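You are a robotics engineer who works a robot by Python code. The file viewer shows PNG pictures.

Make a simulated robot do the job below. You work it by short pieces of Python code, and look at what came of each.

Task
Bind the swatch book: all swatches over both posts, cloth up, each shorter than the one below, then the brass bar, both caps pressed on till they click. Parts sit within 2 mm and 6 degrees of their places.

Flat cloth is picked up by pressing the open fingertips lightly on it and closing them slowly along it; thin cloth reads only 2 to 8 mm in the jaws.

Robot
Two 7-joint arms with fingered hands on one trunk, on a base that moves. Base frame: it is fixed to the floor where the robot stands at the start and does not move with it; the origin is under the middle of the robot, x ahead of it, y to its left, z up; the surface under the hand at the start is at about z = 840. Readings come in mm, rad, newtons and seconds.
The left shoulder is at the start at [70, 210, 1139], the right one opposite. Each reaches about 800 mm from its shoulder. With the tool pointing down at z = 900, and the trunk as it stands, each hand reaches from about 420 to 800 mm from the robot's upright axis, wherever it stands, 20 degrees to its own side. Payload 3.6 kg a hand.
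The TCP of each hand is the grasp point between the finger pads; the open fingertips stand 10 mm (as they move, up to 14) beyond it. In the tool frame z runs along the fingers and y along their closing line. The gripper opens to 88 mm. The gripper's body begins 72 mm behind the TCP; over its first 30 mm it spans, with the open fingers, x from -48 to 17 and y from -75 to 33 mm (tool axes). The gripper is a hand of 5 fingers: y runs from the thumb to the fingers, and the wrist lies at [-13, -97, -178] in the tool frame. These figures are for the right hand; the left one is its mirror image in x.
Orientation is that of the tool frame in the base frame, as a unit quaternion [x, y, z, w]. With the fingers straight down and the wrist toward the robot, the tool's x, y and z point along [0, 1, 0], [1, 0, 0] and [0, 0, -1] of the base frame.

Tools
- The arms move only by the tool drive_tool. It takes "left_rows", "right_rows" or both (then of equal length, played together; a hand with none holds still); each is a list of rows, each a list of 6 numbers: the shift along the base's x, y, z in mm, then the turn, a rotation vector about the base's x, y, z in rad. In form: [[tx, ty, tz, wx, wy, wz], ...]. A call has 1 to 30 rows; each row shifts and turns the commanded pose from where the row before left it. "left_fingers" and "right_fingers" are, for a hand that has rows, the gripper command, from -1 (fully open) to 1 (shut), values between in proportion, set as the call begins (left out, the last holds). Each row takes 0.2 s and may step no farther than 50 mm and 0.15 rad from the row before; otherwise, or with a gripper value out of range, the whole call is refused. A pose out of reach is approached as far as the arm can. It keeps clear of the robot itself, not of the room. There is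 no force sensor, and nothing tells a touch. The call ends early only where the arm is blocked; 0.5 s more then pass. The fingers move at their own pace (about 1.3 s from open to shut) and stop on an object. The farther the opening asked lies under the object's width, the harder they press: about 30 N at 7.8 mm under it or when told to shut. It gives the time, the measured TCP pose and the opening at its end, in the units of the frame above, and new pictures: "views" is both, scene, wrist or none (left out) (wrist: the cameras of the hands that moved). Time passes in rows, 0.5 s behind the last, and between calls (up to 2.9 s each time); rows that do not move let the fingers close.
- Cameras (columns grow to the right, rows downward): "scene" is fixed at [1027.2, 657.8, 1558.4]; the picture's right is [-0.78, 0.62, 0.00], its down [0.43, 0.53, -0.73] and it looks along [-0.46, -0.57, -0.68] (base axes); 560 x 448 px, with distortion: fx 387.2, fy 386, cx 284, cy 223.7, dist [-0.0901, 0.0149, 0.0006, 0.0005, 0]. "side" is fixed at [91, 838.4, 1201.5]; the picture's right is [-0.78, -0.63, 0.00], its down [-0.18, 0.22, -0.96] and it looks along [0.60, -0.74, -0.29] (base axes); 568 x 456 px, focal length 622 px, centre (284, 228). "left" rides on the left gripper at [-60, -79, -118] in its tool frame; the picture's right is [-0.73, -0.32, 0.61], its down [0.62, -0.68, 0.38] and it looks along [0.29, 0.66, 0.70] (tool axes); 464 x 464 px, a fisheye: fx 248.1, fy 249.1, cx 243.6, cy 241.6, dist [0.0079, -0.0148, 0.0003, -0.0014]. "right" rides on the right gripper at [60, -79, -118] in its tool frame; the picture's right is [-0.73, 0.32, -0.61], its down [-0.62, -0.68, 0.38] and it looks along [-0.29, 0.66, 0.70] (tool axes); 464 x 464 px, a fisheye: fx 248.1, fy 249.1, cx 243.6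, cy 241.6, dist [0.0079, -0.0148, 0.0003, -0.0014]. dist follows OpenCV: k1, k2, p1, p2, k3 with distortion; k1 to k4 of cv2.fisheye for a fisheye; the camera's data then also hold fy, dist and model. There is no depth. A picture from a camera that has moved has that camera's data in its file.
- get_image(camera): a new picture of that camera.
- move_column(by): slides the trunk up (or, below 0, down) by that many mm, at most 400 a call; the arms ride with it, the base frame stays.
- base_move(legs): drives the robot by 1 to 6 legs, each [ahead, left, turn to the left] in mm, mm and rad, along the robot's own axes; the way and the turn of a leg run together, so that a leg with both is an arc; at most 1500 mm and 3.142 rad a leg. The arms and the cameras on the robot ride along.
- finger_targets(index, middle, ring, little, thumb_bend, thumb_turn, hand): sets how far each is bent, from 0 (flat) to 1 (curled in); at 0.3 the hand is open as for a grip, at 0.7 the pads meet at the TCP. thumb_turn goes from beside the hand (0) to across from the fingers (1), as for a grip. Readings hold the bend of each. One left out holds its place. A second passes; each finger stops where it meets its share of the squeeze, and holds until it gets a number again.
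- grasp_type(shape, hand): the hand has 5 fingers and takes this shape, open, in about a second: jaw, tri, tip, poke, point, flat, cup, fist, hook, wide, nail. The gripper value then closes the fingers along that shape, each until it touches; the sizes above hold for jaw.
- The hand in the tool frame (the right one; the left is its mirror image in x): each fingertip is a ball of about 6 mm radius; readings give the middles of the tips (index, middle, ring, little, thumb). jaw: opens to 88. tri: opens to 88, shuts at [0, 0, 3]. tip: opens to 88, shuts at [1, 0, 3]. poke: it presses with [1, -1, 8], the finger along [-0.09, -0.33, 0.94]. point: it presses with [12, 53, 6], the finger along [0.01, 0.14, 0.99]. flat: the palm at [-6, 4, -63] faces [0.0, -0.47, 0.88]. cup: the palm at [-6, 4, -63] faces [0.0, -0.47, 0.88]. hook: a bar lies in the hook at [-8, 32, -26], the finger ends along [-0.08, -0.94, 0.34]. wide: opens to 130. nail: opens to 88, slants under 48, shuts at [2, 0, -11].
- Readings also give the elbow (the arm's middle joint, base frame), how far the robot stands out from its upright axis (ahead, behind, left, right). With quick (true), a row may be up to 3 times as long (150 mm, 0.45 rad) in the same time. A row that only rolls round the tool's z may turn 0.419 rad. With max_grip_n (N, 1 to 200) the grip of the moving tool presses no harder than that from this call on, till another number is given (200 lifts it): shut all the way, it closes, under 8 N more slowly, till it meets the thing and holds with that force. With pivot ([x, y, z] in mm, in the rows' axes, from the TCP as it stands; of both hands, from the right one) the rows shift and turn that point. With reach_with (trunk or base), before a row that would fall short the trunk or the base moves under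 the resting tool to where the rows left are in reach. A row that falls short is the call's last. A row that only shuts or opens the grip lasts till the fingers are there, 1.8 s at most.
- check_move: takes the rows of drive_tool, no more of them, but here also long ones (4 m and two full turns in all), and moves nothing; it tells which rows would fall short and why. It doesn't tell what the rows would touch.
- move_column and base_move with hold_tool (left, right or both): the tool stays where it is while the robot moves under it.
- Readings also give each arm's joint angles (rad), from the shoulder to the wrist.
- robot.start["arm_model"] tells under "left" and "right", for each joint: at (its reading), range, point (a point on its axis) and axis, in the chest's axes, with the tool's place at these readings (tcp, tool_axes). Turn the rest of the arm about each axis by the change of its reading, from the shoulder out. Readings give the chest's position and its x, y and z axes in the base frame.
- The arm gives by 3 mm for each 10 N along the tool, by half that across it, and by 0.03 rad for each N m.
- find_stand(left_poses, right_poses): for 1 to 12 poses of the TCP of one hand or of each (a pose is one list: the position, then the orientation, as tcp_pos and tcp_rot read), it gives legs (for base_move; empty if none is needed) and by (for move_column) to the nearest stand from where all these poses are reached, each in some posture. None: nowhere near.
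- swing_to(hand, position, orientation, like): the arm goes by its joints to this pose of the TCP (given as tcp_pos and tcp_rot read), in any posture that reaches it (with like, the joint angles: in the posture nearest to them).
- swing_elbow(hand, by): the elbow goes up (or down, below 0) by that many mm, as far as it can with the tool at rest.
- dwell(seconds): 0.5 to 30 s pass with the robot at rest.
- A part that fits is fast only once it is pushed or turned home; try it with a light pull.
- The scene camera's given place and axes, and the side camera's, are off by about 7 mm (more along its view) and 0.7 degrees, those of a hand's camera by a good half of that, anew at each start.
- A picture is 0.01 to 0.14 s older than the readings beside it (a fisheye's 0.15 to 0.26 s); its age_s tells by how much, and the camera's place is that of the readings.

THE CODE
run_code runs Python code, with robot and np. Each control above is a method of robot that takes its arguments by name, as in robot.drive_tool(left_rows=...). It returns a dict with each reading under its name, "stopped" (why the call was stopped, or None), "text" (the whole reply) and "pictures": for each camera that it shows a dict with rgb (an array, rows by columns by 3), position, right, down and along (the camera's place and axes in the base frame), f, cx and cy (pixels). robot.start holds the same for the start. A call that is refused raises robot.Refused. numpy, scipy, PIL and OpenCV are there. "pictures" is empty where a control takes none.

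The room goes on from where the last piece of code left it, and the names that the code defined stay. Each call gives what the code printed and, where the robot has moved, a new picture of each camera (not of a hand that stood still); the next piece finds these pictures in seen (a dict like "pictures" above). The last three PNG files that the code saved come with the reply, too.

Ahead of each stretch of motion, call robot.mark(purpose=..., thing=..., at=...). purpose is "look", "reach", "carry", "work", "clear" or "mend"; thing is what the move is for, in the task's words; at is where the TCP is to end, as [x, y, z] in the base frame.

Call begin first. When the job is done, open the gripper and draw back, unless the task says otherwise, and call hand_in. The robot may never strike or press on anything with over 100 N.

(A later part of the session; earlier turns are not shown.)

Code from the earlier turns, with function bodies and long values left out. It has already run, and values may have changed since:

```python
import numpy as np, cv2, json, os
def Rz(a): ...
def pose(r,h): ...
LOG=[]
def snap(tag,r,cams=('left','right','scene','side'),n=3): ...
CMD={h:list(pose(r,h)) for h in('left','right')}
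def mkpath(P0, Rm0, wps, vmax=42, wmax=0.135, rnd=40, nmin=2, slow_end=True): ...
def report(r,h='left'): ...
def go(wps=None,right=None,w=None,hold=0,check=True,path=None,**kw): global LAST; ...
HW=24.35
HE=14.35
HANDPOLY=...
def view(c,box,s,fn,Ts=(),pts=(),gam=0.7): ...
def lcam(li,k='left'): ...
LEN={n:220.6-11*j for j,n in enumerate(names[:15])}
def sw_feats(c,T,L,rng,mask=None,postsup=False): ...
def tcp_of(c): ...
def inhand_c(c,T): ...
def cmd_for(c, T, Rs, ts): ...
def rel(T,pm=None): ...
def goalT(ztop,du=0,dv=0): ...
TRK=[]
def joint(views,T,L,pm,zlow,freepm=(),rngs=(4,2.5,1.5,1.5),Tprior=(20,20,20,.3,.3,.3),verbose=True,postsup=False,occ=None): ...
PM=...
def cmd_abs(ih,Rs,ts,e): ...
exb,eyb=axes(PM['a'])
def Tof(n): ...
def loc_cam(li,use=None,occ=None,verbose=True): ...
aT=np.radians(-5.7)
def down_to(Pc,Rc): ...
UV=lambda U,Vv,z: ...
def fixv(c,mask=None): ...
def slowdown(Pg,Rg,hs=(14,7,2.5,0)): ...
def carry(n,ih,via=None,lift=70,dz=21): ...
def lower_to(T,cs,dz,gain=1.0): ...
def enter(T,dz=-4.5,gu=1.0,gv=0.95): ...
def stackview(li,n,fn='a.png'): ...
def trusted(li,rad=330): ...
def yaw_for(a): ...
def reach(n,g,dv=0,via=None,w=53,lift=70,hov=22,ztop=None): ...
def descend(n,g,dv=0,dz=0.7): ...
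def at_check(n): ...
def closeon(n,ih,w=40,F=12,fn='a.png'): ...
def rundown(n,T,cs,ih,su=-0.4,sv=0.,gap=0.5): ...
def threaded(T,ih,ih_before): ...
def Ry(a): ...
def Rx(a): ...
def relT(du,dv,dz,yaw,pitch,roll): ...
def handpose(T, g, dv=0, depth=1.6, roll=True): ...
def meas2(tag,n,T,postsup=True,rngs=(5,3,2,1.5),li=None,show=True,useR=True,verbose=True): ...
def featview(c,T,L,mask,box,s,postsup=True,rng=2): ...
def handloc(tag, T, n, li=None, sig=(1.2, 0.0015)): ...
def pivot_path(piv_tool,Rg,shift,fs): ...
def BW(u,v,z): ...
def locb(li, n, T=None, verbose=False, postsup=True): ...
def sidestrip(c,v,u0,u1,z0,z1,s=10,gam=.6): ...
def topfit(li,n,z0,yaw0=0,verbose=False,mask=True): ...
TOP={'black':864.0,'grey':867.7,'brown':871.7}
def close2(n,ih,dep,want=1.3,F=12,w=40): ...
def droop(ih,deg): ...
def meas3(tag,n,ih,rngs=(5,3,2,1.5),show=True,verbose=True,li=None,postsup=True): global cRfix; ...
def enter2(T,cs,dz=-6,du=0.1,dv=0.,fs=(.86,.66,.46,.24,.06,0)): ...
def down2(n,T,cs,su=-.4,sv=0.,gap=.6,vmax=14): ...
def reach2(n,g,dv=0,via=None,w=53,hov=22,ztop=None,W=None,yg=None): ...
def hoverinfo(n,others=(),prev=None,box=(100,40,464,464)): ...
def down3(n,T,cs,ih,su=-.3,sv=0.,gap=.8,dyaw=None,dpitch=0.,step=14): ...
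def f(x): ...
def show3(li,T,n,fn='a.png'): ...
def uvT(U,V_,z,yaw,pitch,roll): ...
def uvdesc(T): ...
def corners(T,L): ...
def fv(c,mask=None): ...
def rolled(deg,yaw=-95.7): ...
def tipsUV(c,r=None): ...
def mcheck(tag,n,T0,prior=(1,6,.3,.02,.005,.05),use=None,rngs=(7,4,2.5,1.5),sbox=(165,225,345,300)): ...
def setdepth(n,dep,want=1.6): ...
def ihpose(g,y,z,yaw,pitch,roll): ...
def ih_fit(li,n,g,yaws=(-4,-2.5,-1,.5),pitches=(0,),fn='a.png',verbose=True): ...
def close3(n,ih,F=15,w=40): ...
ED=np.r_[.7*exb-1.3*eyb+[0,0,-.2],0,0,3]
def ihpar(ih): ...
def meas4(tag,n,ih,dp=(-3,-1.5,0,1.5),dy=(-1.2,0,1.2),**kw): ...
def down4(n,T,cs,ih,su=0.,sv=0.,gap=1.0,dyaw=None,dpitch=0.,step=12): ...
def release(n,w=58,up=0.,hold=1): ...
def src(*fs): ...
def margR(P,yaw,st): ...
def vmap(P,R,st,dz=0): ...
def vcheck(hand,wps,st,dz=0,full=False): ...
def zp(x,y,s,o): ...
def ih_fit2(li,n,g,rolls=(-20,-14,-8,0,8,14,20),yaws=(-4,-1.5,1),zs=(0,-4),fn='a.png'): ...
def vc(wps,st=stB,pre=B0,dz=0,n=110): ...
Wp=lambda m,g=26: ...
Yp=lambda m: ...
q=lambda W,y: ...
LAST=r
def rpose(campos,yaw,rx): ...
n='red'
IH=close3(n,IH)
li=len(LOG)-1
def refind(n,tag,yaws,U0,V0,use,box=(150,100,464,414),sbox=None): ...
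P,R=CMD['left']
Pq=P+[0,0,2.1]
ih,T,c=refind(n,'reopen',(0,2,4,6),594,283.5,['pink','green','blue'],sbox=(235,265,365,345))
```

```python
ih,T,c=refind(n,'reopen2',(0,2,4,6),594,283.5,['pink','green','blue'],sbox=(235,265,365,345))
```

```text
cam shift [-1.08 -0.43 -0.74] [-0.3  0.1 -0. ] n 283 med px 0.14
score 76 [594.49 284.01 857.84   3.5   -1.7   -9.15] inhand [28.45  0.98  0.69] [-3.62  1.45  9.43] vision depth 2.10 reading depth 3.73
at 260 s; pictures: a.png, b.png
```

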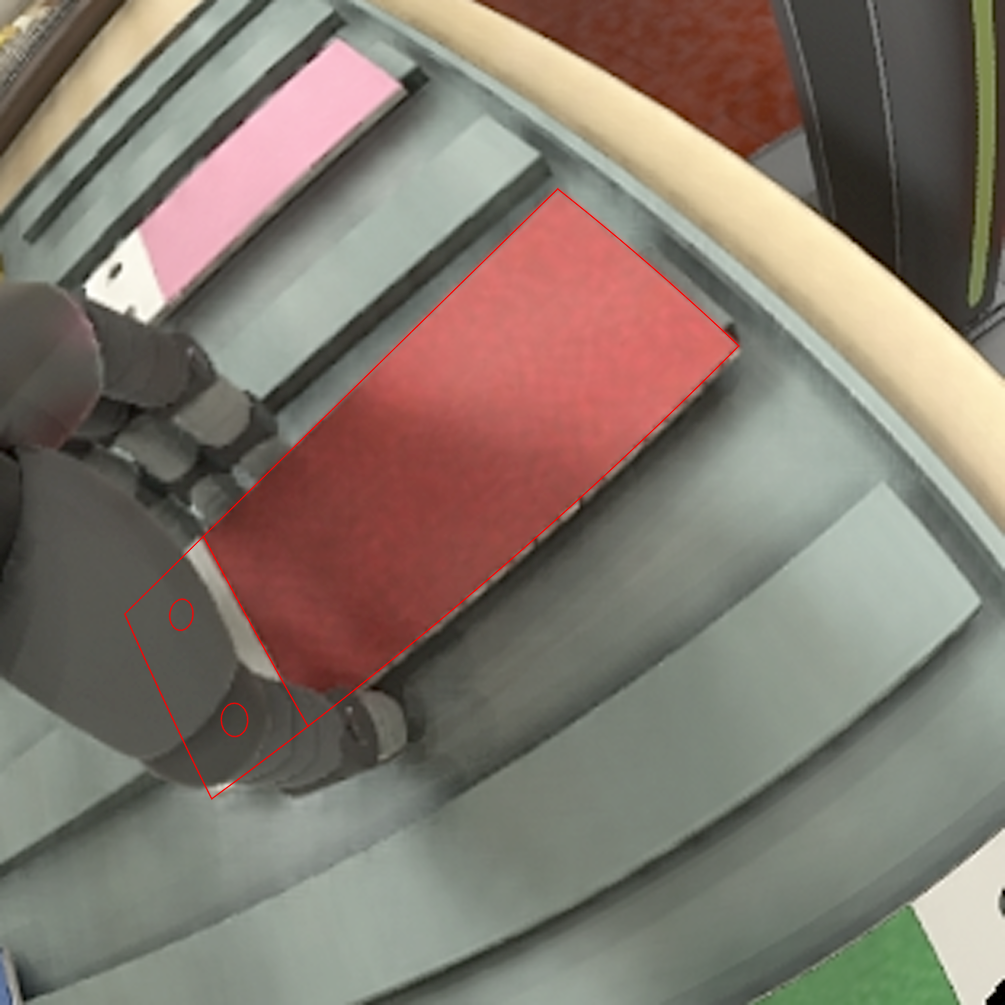

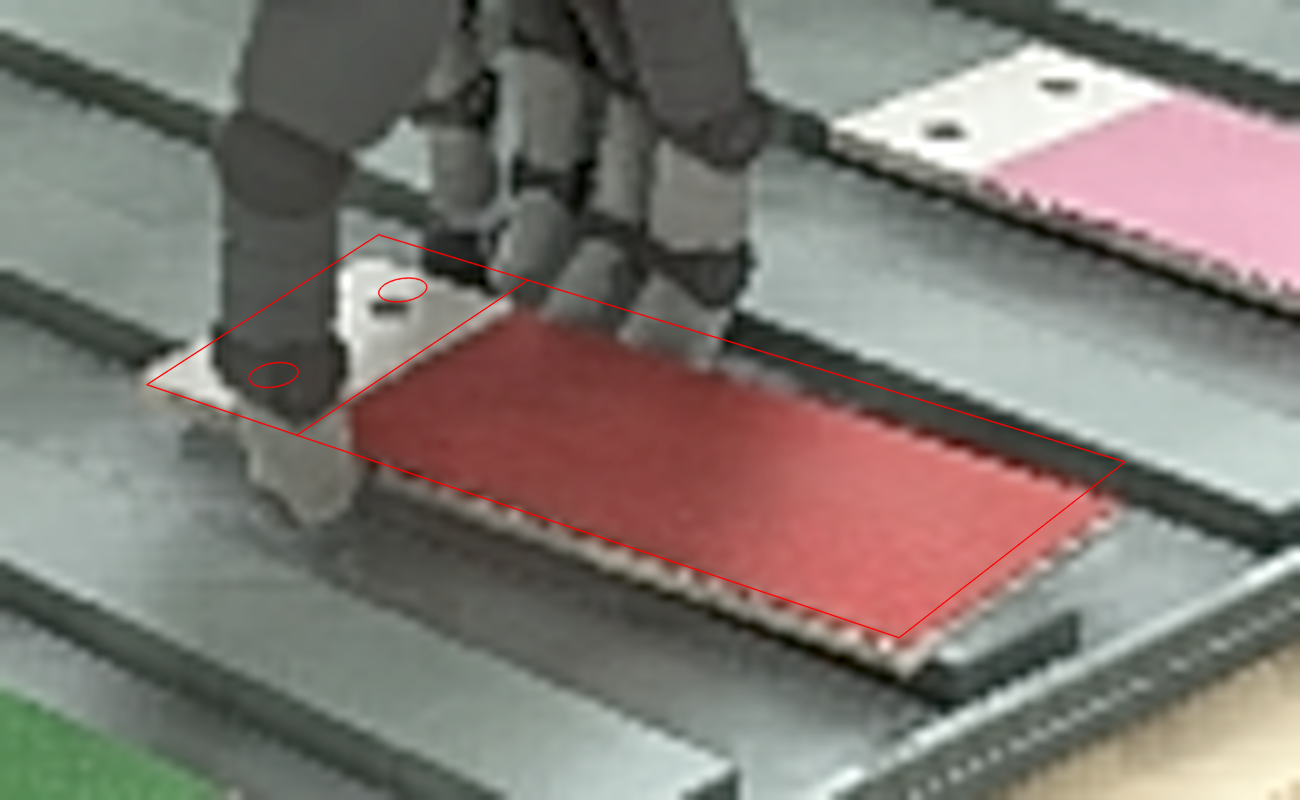

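```python
LAST=robot.dwell(seconds=0.5); report(LAST)
ih,T,c=refind(n,'reopen3',(0,2,4,6),594,283.5,['pink','green','blue'],sbox=(235,265,365,345))
```

```text
t=260.8 left pos [590.4 226.1 860.2] cmd [593.05 227.45 859.81] yaw -95.85/-95.97 zaxis [-0.006  0.004] w 58.0 stopped None
  cam shift [-1.16 -0.36 -0.71] [-0.4  0.1 -0. ] n 283 med px 0.14
score 74 [594.04 286.17 857.07   5.32   0.29   1.34] inhand [28.   -1.1   1.49] [-5.45 -0.54 -1.01] vision depth 2.13 reading depth 3.63
at 261 s; pictures: scene, side, a.png, b.png
```

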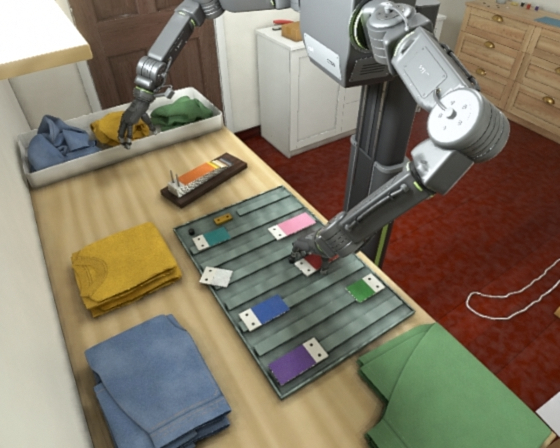

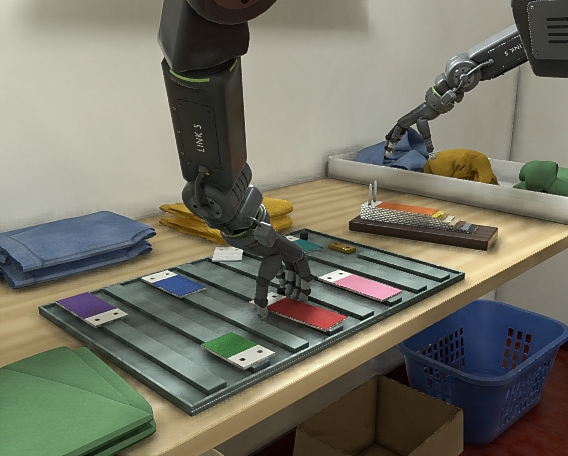

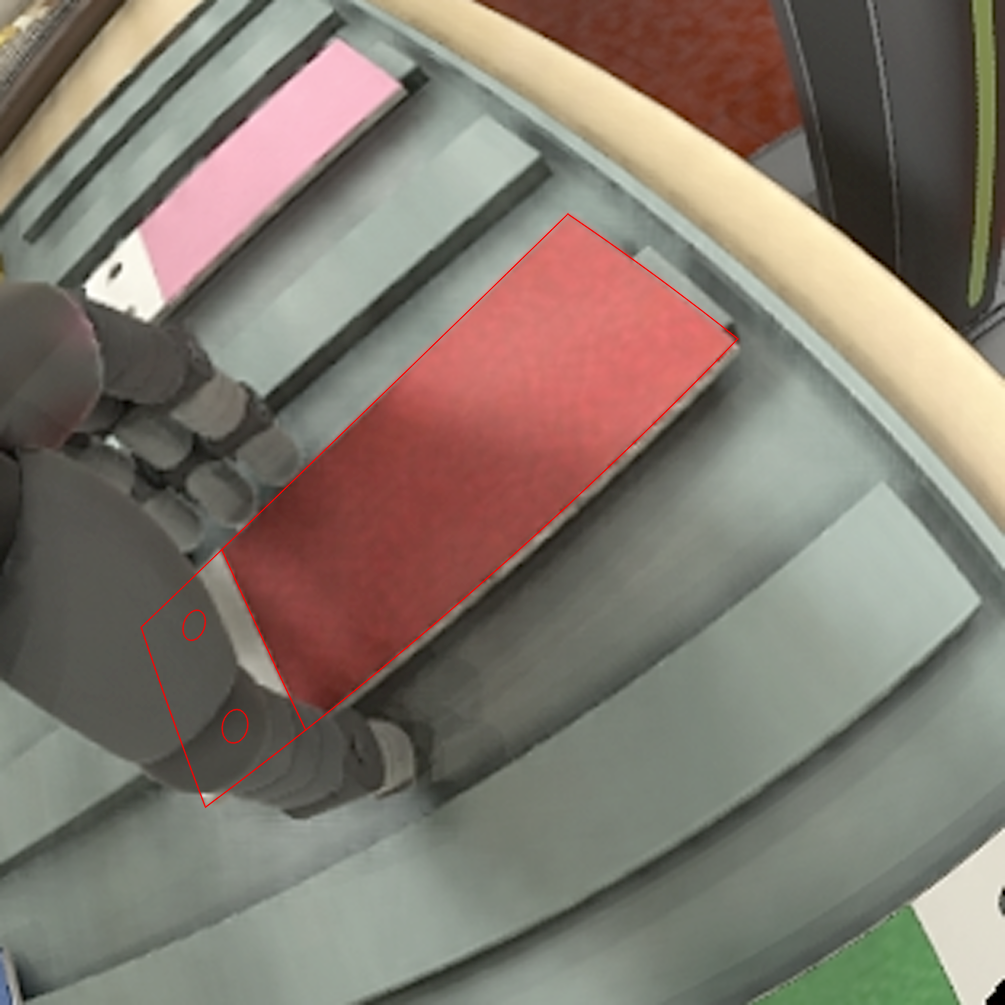

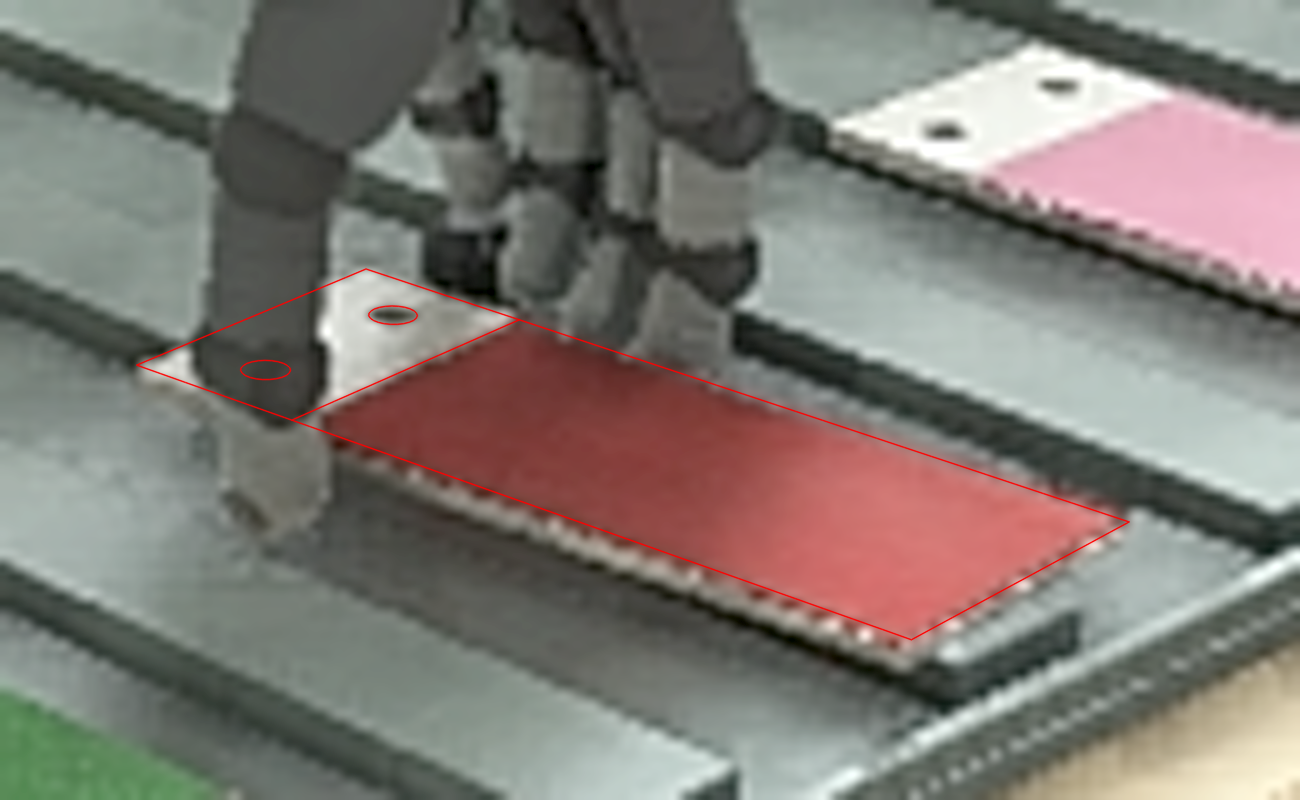

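```python
def close3(n,ih,F=15,w=40):
    go([],w=w,hold=2,check=False,max_grip_n=F); snap('grip_'+n,LAST,('left','side')); print(LAST['left_fingertips']); return ih_fit(len(LOG)-1,n,ih[1][0],yaws=(-7,-5,-3,-1))
IH=close3(n,ih)
```

```text
t=262.7 left pos [590.4 226.2 860.2] cmd [593.05 227.45 859.81] yaw -95.85/-95.97 zaxis [-0.006  0.004] w 42.2 stopped None
[[-4.9, 27.1, 2.5], [9.8, 26.1, 2.6], [22.9, 24.9, 0.7], [36.5, 23.0, -10.6], [-0.3, -29.9, 2.5]]
score 82 inhand [28.27 -2.85  2.18] yaw,pitch,roll [-5.66  0.   -1.36] at grip y,z [-0.06  2.18] w 42.2
at 263 s; pictures: scene, left, side, a.png
```

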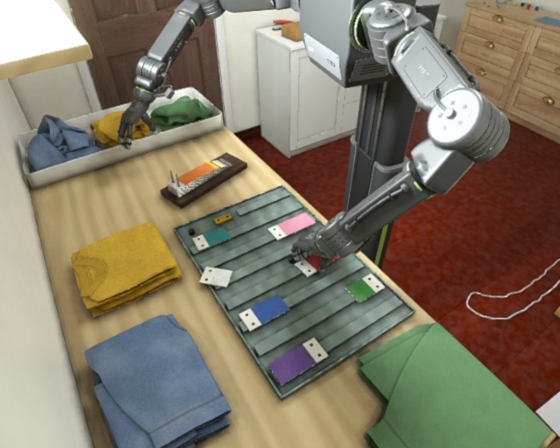

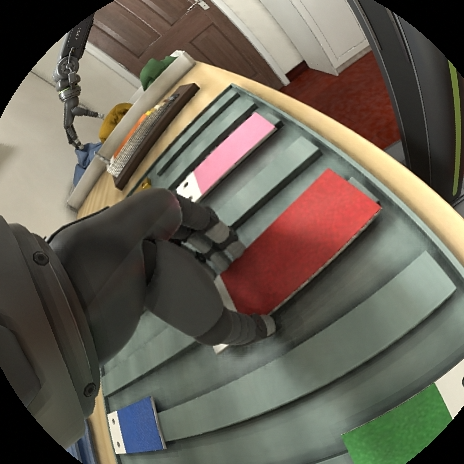

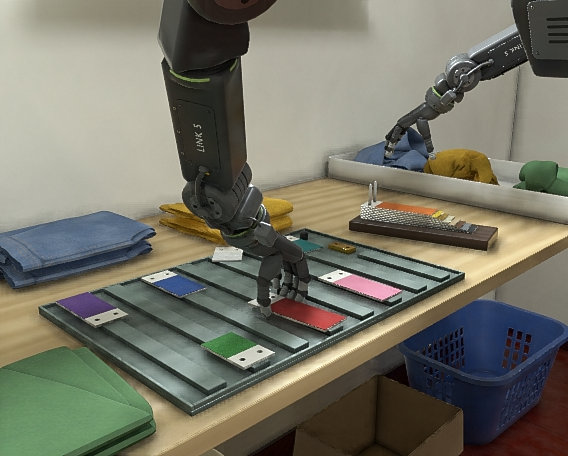

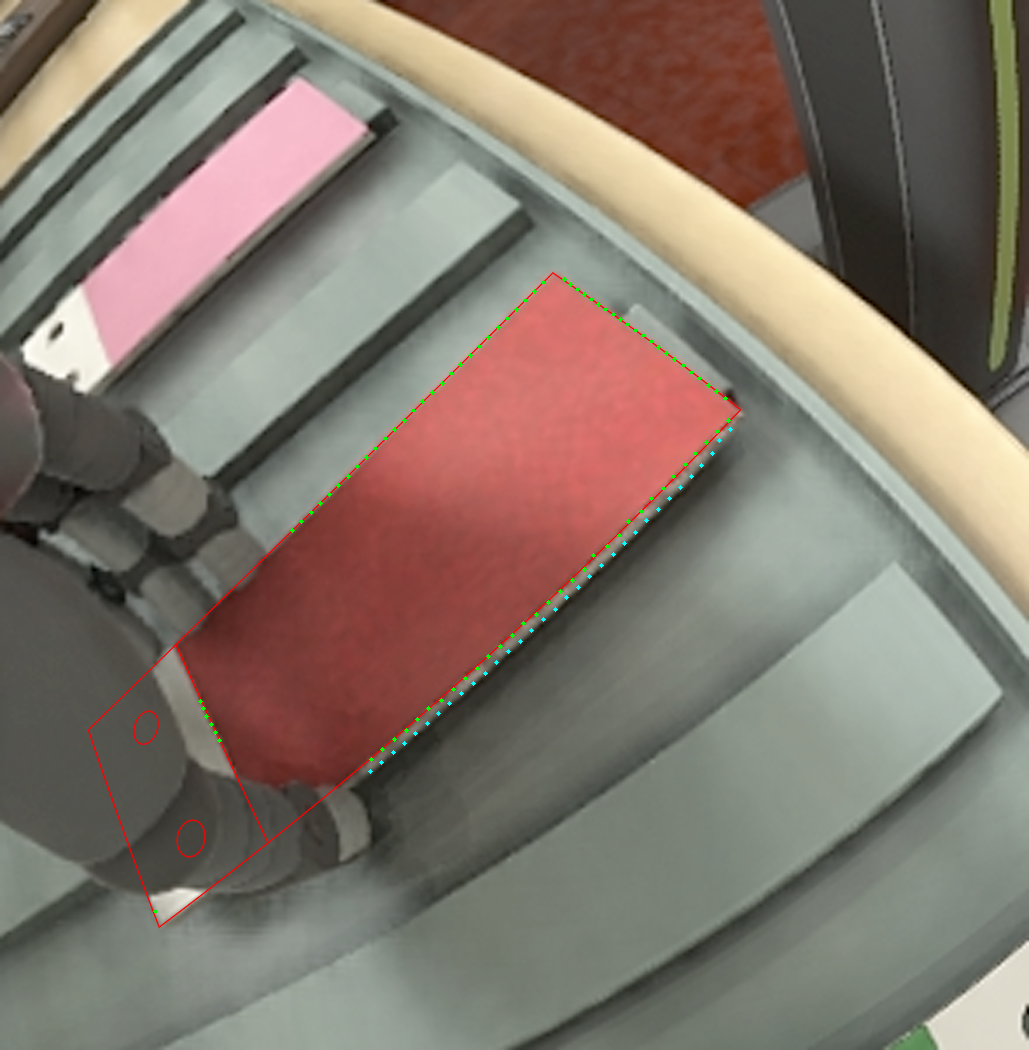

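```python
def carry(n,ih,via=None,lift=70,dz=21):
    Pg,Rg=cmd_abs(ih,*goalT(PM['zt']+dz),ED); P0c,R0c=CMD['left']
    robot.mark(purpose='carry',thing=n+' swatch onto the posts',at=[float(Pg[0]),float(Pg[1]),float(max(TOP.values())+10)])
    wp=[(P0c+[0,0,lift],R0c)]+(via or [])+[(Pg+[0,0,40],Rg),(Pg+[0,0,22],Rg)]
    path=mkpath(P0c,R0c,wp,vmax=44,wmax=0.135,rnd=35)+slowdown(Pg,Rg)
    return go(path=path,hold=int(len(path)<30))
def down_to(Pc,Rc):
    h=CMD['left'][0][2]-Pc[2]; return go(path=[(Pc+[0,0,h*f],Rc) for f in (.72,.42,.17,0)],hold=1)
def enter2(T,cs,dz=-6,du=0.1,dv=0.,fs=(.86,.66,.46,.24,.06,0)):
    Pc,Rc=cmd_for(cs[0],T,*goalT(PM['zt']+dz,du,dv)); h=CMD['left'][0][2]-Pc[2]
    return go(path=[(Pc+[0,0,h*f],Rc) for f in fs],hold=1)
def ihd(IH,dy=.6,dp=0.):
    y,p,r=ihpar(IH); gz=(IH[1]-IH[1][0]*IH[0][:,0]); return ihpose(IH[1][0]+.2,gz[1],gz[2],y+dy,p+dp,-r)
print(ihpar(ihd(IH)),ihpar(IH),ihd(IH)[1],IH[1])
print([(t,e.round(1).tolist()) for t,_,e in TRK if t.startswith('high')])
```

```text
[-5.058  0.001 -1.361] [-5.664  0.001 -1.361] [28.359 -2.571  2.176] [28.27  -2.853  2.176]
[('high', [1.6, -3.0, -0.1, 0.6, 3.1, 0.2]), ('high', [1.8, -0.1, -0.7, -0.5, -0.2, 2.7]), ('high', [0.9, -0.2, -1.9, 0.1, 6.2, 2.8]), ('high_tan', [0.6, -1.3, -0.2, -4.9, 1.4, 3.3]), ('high_cream', [0.6, -2.4, 0.9, 4.0, -1.3, 4.9]), ('high_mustard', [1.4, -1.1, 0.4, 3.1, 1.3, -0.3]), ('high_yellow', [0.5, -1.8, 1.7, -2.3, -1.7, 2.0]), ('high_orange', [0.5, -0.0, 1.0, 1.0, -2.1, 3.0])]
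at 263 s; pictures: none, as the robot has not moved
```

```python
ED=np.array([0.8,-1.0,0.5,0,0,2.5])
IHd=ihd(IH); carry(n,IHd,dz=11)
T,cs,IH=meas4('high',n,IHd,dp=(-3,-1.5,0,1.5,3.5))
```

```text
t=267.5 left pos [ 697.1 -225.2  946.5] cmd [ 697.86 -225.38  946.07] yaw -84.85/-84.67 zaxis [ 0.011 -0.021] w 41.6 stopped None
score 76 inhand [28.78 -2.79  3.42] yaw,pitch,roll [-4.61  2.17 -2.51] at grip y,z [-0.48  2.34] w 41.6
  view 0 shift [ 1.02 -0.73 -1.47] [-0.4 -0.1  0.6] {0: (32, -0.37), 1: (28, 0.02), 2: (1, 0.91), 3: (8, -0.2), 4: (22, -0.02), 6: (34, 0.2)} posts  board (56, 0.09)
  view 1 shift [ 0.2  -0.06  0.05] [ 0.  -0.  -0.1] {1: (6, -0.22), 7: (6, 0.06)} posts (6, 0.9) board 
  sigma [0.31 0.37 0.38] [0.32 0.36 0.26] {}
high rel [-0.28 -0.97  9.44 -0.75 -2.16  1.16] | track uvz [-0.13 -2.09  0.28] [ 0.1 -1.5 -1.2] | inhand [28.8  -2.73  3.55] [-4.57  2.26 -2.53] at grip y,z [-0.43  2.42] w 41.6
at 267 s; pictures: scene, left, side, a.png
```

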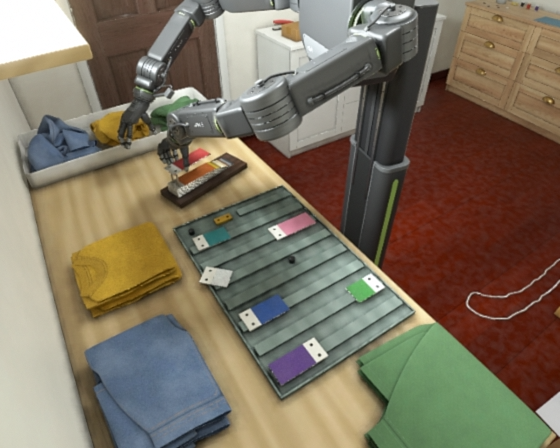

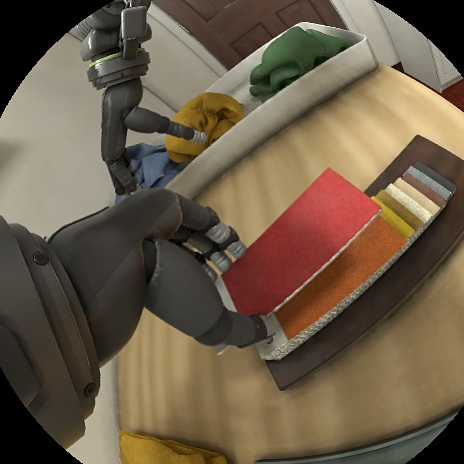

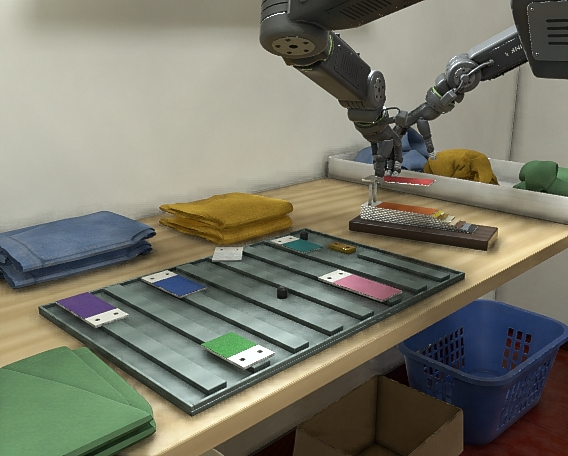

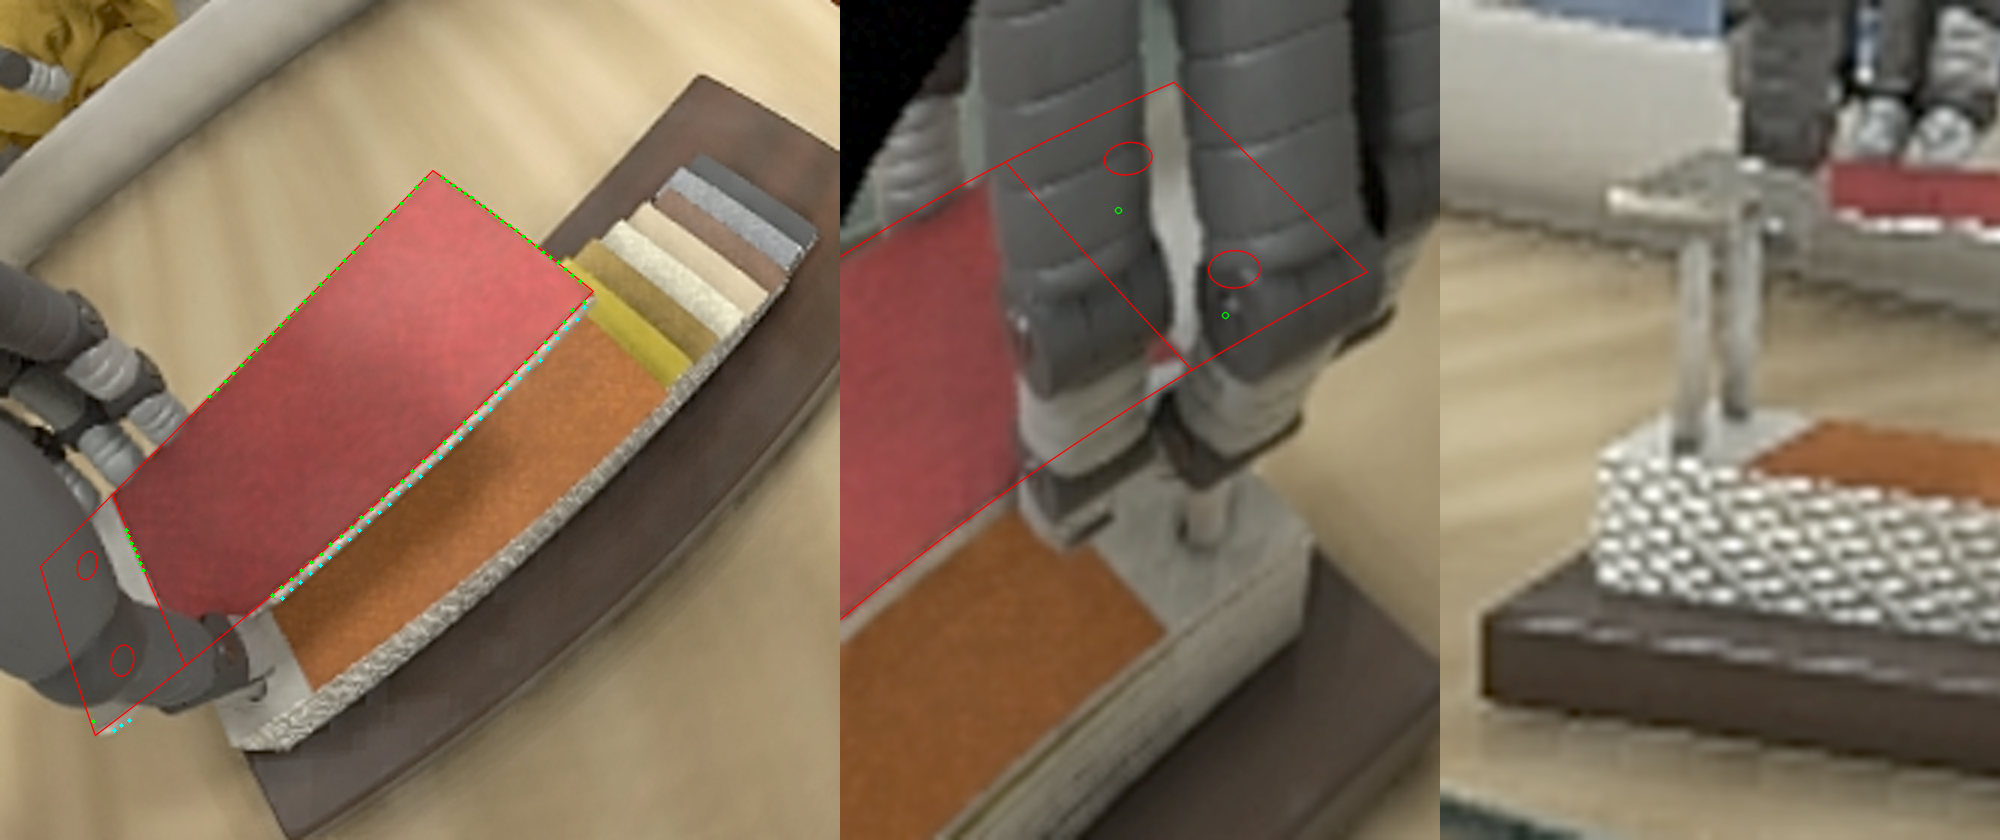

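```python
enter2(T,cs,du=0.0,dv=-.1,dz=-7)
T,cs,IH=meas4('in',n,IH,dp=(-10,-7,-4,-2,0,2))
```

```text
t=269.5 left pos [ 696.8 -224.6  930.3] cmd [ 697.93 -224.81  928.55] yaw -83.97/-83.97 zaxis [ 0.042 -0.042] w 35.7 stopped None
score 31 inhand [26.01 -1.15 -3.36] yaw,pitch,roll [ -3.01 -14.28  -6.79] at grip y,z [0.22 3.12] w 35.7
  view 0 shift [ 0.06 -1.88 -1.13] [-0.5 -0.5  0.3] {0: (33, -0.17), 1: (34, 0.02), 3: (3, -0.14), 4: (22, -0.01), 6: (34, 0.2)} posts  board (54, 0.05)
  view 1 shift [ 0.16 -0.12 -0.02] [-0. -0. -0.] {1: (11, 0.08), 7: (16, -0.01)} posts (2, 0.99) board 
  sigma [0.29 0.38 0.54] [0.25 0.33 0.25] {}
in rel [-2.4   2.35  2.92  2.56 21.13  1.34] | track uvz [-0.49  0.22  1.03] [-4.1  3.6  1.8] | inhand [27.12 -2.23 -5.85] [ -5.54 -18.94  -4.15] at grip y,z [0.39 3.11] w 35.7
at 269 s; pictures: scene, left, side, a.png
```

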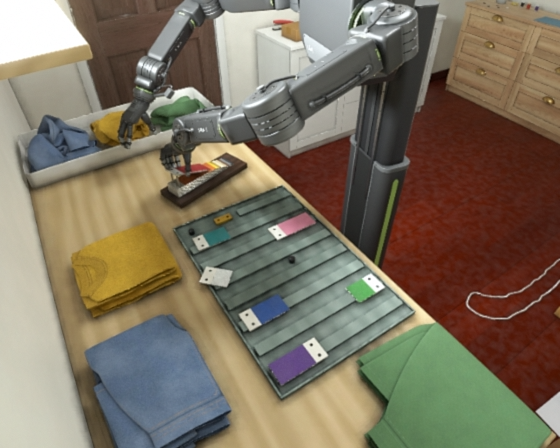

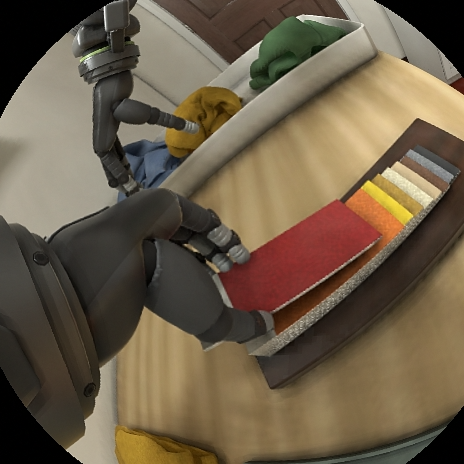

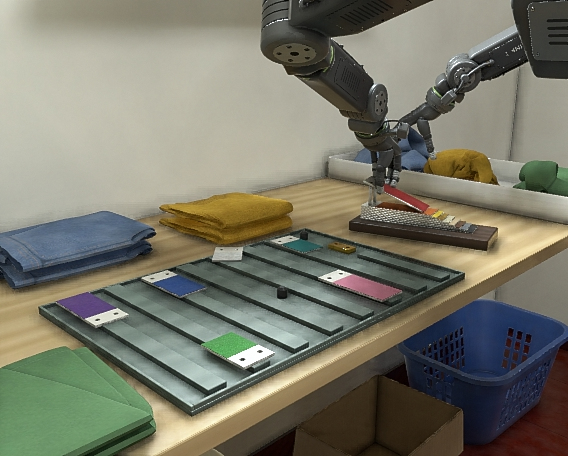

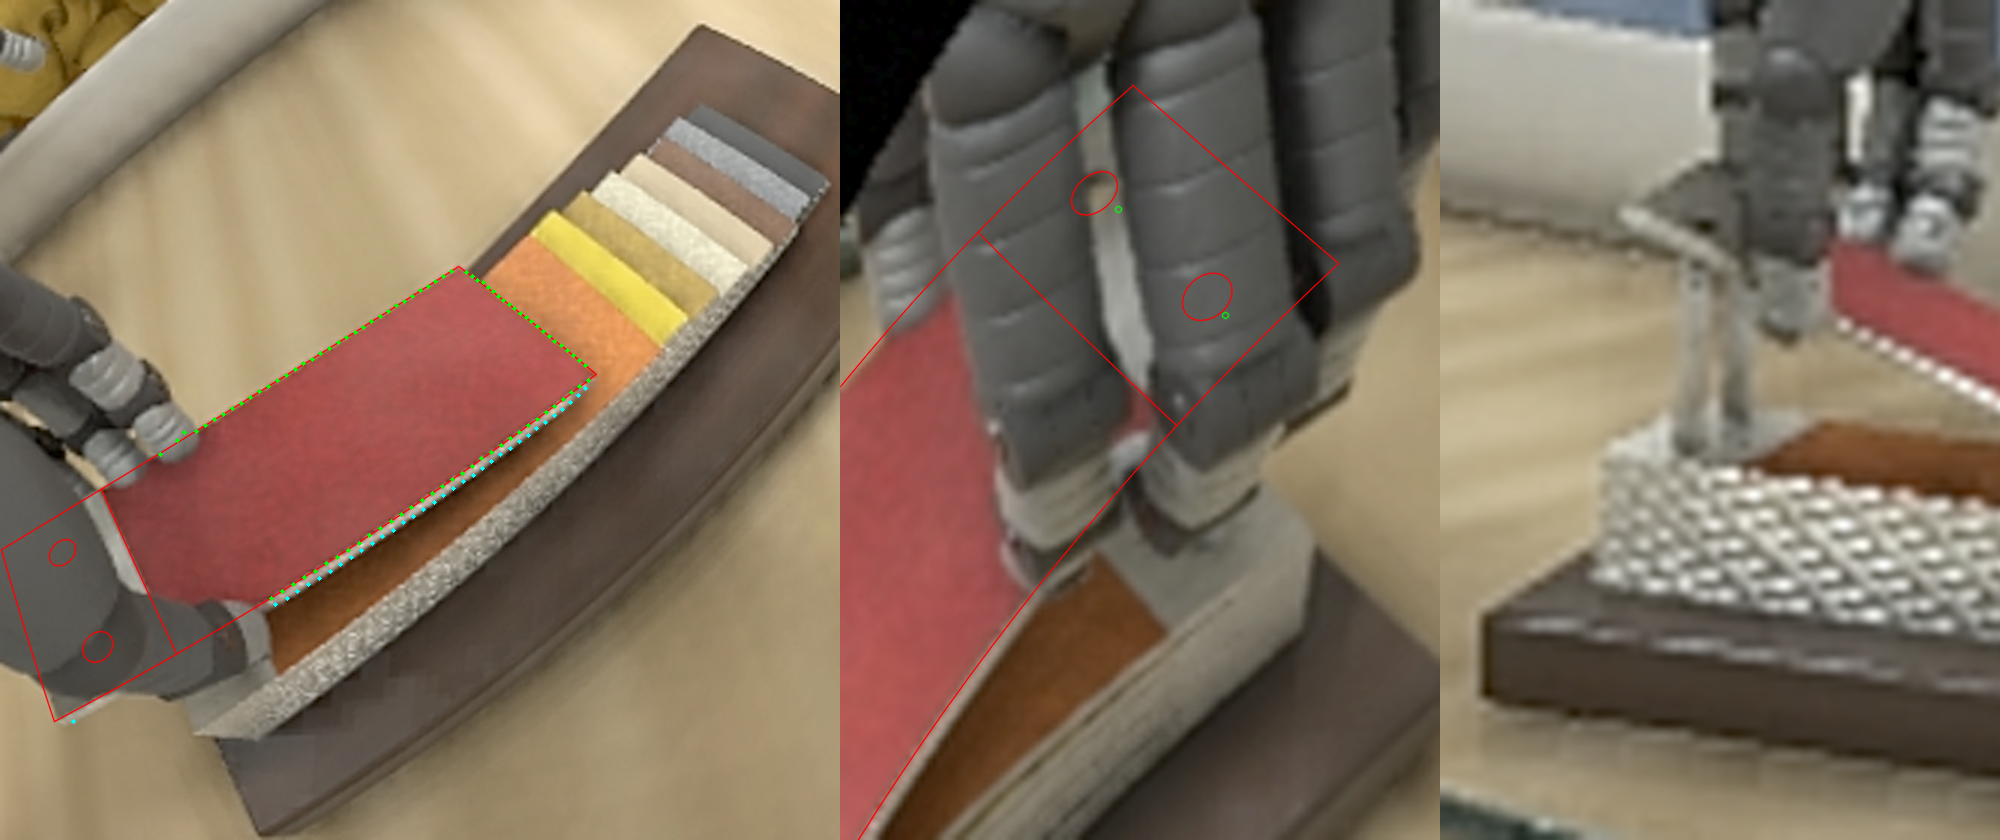

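```python
li=len(LOG)-1
P,R=tcp_of(cs[0]); tips=P+np.array(LAST['left_fingertips'])@R.T
print(LAST['left_fingertips']); print('tips in swatch frame',((tips-T[1])@T[0]).round(1))
d=P-BW(0,0,0); print('hand uvz',d@exb,d@eyb,d[2]); print([( (T[0]@np.array([u,v,-3.7])+T[1])[2]).round(1) for u,v in ((HE-LEN[n],HW),(HE-LEN[n],-HW))])
view(cs[0],(170,190,310,370),7,'a.png',[(T,LEN[n])],list(tips))
view(lcam(li,'side'),(350,155,450,235),14,'b.png',[(T,LEN[n])])
```

```text
[[-5.5, 22.9, 4.0], [8.8, 24.4, 4.1], [22.8, 24.2, -0.4], [36.4, 21.7, -9.6], [0.3, -26.1, 3.1]]
tips in swatch frame [[-36.3 -21.4   3.9]
 [-23.1 -24.7  -0.6]
 [ -8.4 -26.   -0.8]
 [  7.6 -24.6   3.2]
 [-25.8  26.4  -2.5]]
hand uvz -29.39875328650879 1.8853973170586482 929.5729914697222
[np.float64(890.8), np.float64(889.7)]
at 269 s; pictures: a.png, b.png
```

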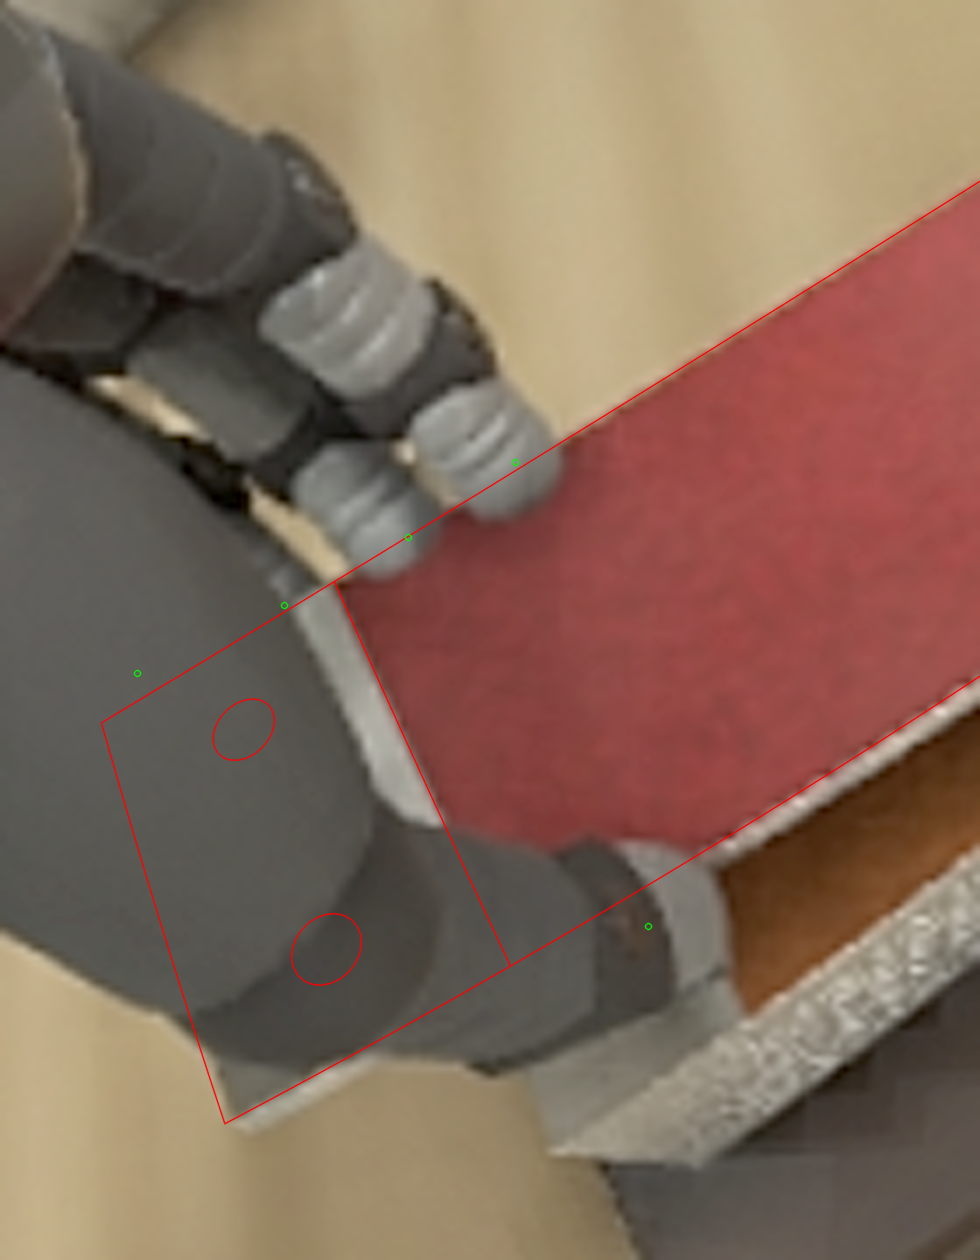

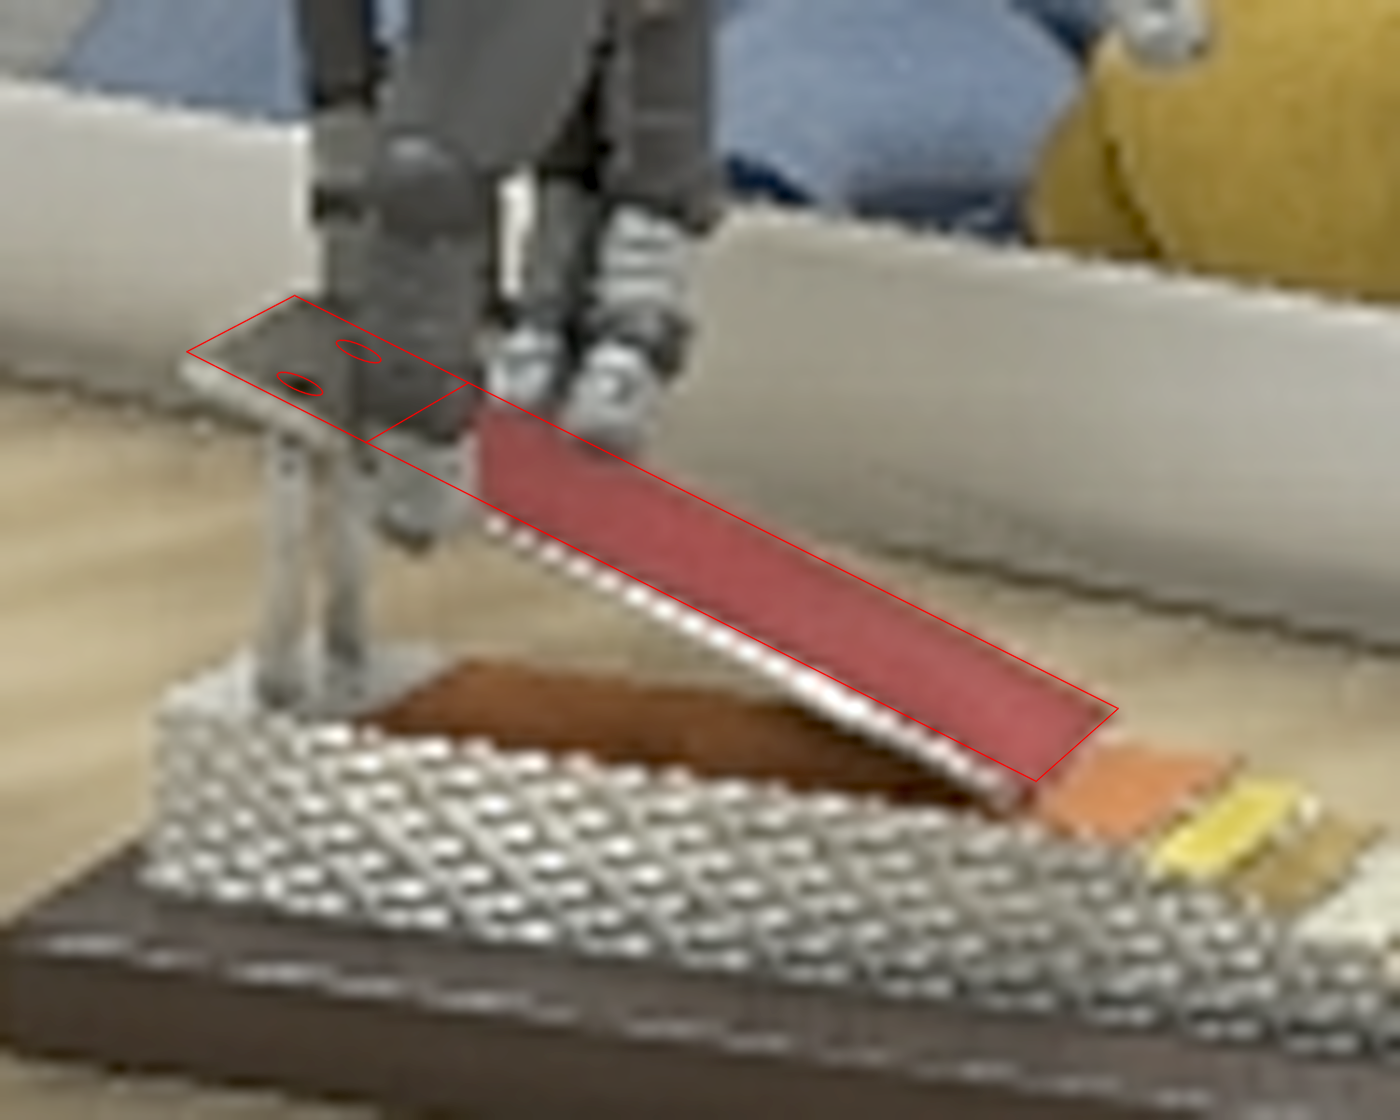

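```python
def measT(tag,n,T0,prior=(1.5,2,2,.05,.05,.05),li=None,yaws=(0,),pitches=(0,),show=True):
    # swatch near the posts, start from a world pose guess
    if li is None: snap(tag,LAST,('left','right','side')); li=len(LOG)-1
    c=lcam(li); P,R=tcp_of(c); best=None
    for dy in yaws:
      for dp in pitches:
        r_=rel(T0); Tg=relT(r_[0],r_[1],r_[2],r_[3]+dy,r_[4]+dp,r_[5])
        T,_,_=joint([fv(c,HANDPOLY)],Tg,LEN[n],PM,0,rngs=(6,3,2,1.5),Tprior=prior,postsup=True,verbose=False)
        F=sw_feats(c,T,LEN[n],2,HANDPOLY,True); res=((c.proj(F['P']@T[0].T+T[1])-F['m'])*F['n']).sum(1); k=np.isin(F['tag'],(1,3,4,6)); sc=np.exp(-(res[k]/.45)**2).sum()
        if best is None or sc>best[0]: best=(sc,T)
    print('score %.0f'%best[0]); T,cs,ih=meas3(tag,n,inhand_c(c,best[1]),li=li,rngs=(4,2.5,1.5),show=show)
    P,R=tcp_of(cs[0]); tips=P+np.array(LAST['left_fingertips'])@R.T; print('tips in swatch frame',((tips-T[1])@T[0]).round(1).tolist())
    d=P-BW(0,0,0); dr=np.array(LAST['left_tcp_pos'])-BW(0,0,0); print('hand uvz vision',np.round([d@exb,d@eyb,d[2]],2),'reading',np.round([dr@exb,dr@eyb,dr[2]],2))
    return T,cs,ih
P,R=CMD['left']; d=1.5*exb-2.2*eyb
robot.mark(purpose='mend',thing='red swatch onto the posts',at=[float(v) for v in P+d+[0,0,-1.5]])
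go(path=[(P+d*.6,R),(P+d,R),(P+d+[0,0,-1.5],R)],hold=1)
T,cs,IH=measT('mend',n,relT(-1,0,1.5,2,20,1),yaws=(-2,0,2),pitches=(-2,0,1))
```

```text
t=270.8 left pos [ 699.1 -225.5  928.9] cmd [ 699.8  -226.7   927.05] yaw -83.96/-83.97 zaxis [ 0.038 -0.042] w 37.7 stopped None
score 80
  view 0 shift [ 1.76 -1.03 -1.03] [-0.1 -0.9  0.1] {0: (33, -0.22), 1: (35, 0.03), 3: (1, -0.48), 4: (22, -0.02), 6: (34, 0.17)} posts  board (52, 0.05)
  view 1 shift [ 0.07 -0.04 -0.  ] [-0. -0. -0.] {1: (15, 0.05), 7: (17, 0.0)} posts (1, 1.13) board 
  sigma [0.39 0.4  0.52] [0.32 0.36 0.28] {}
mend rel [-2.09  1.94  2.62  3.07 21.28  1.18] | track uvz [-0.89  0.39  1.99] [-5.2  8.1  0.5] | inhand [26.19 -3.79 -6.31] [ -6.05 -19.35  -4.01] at grip y,z [-1.03  2.53] w 37.7
tips in swatch frame [[-34.3, -21.7, 4.6], [-22.3, -26.0, -0.7], [-8.1, -27.6, -1.3], [8.0, -26.4, 2.6], [-26.6, 27.0, -2.7]]
hand uvz vision [-28.29  -0.15 929.03] reading [-27.88   0.78 928.9 ]
at 271 s; pictures: scene, side, a.png
```

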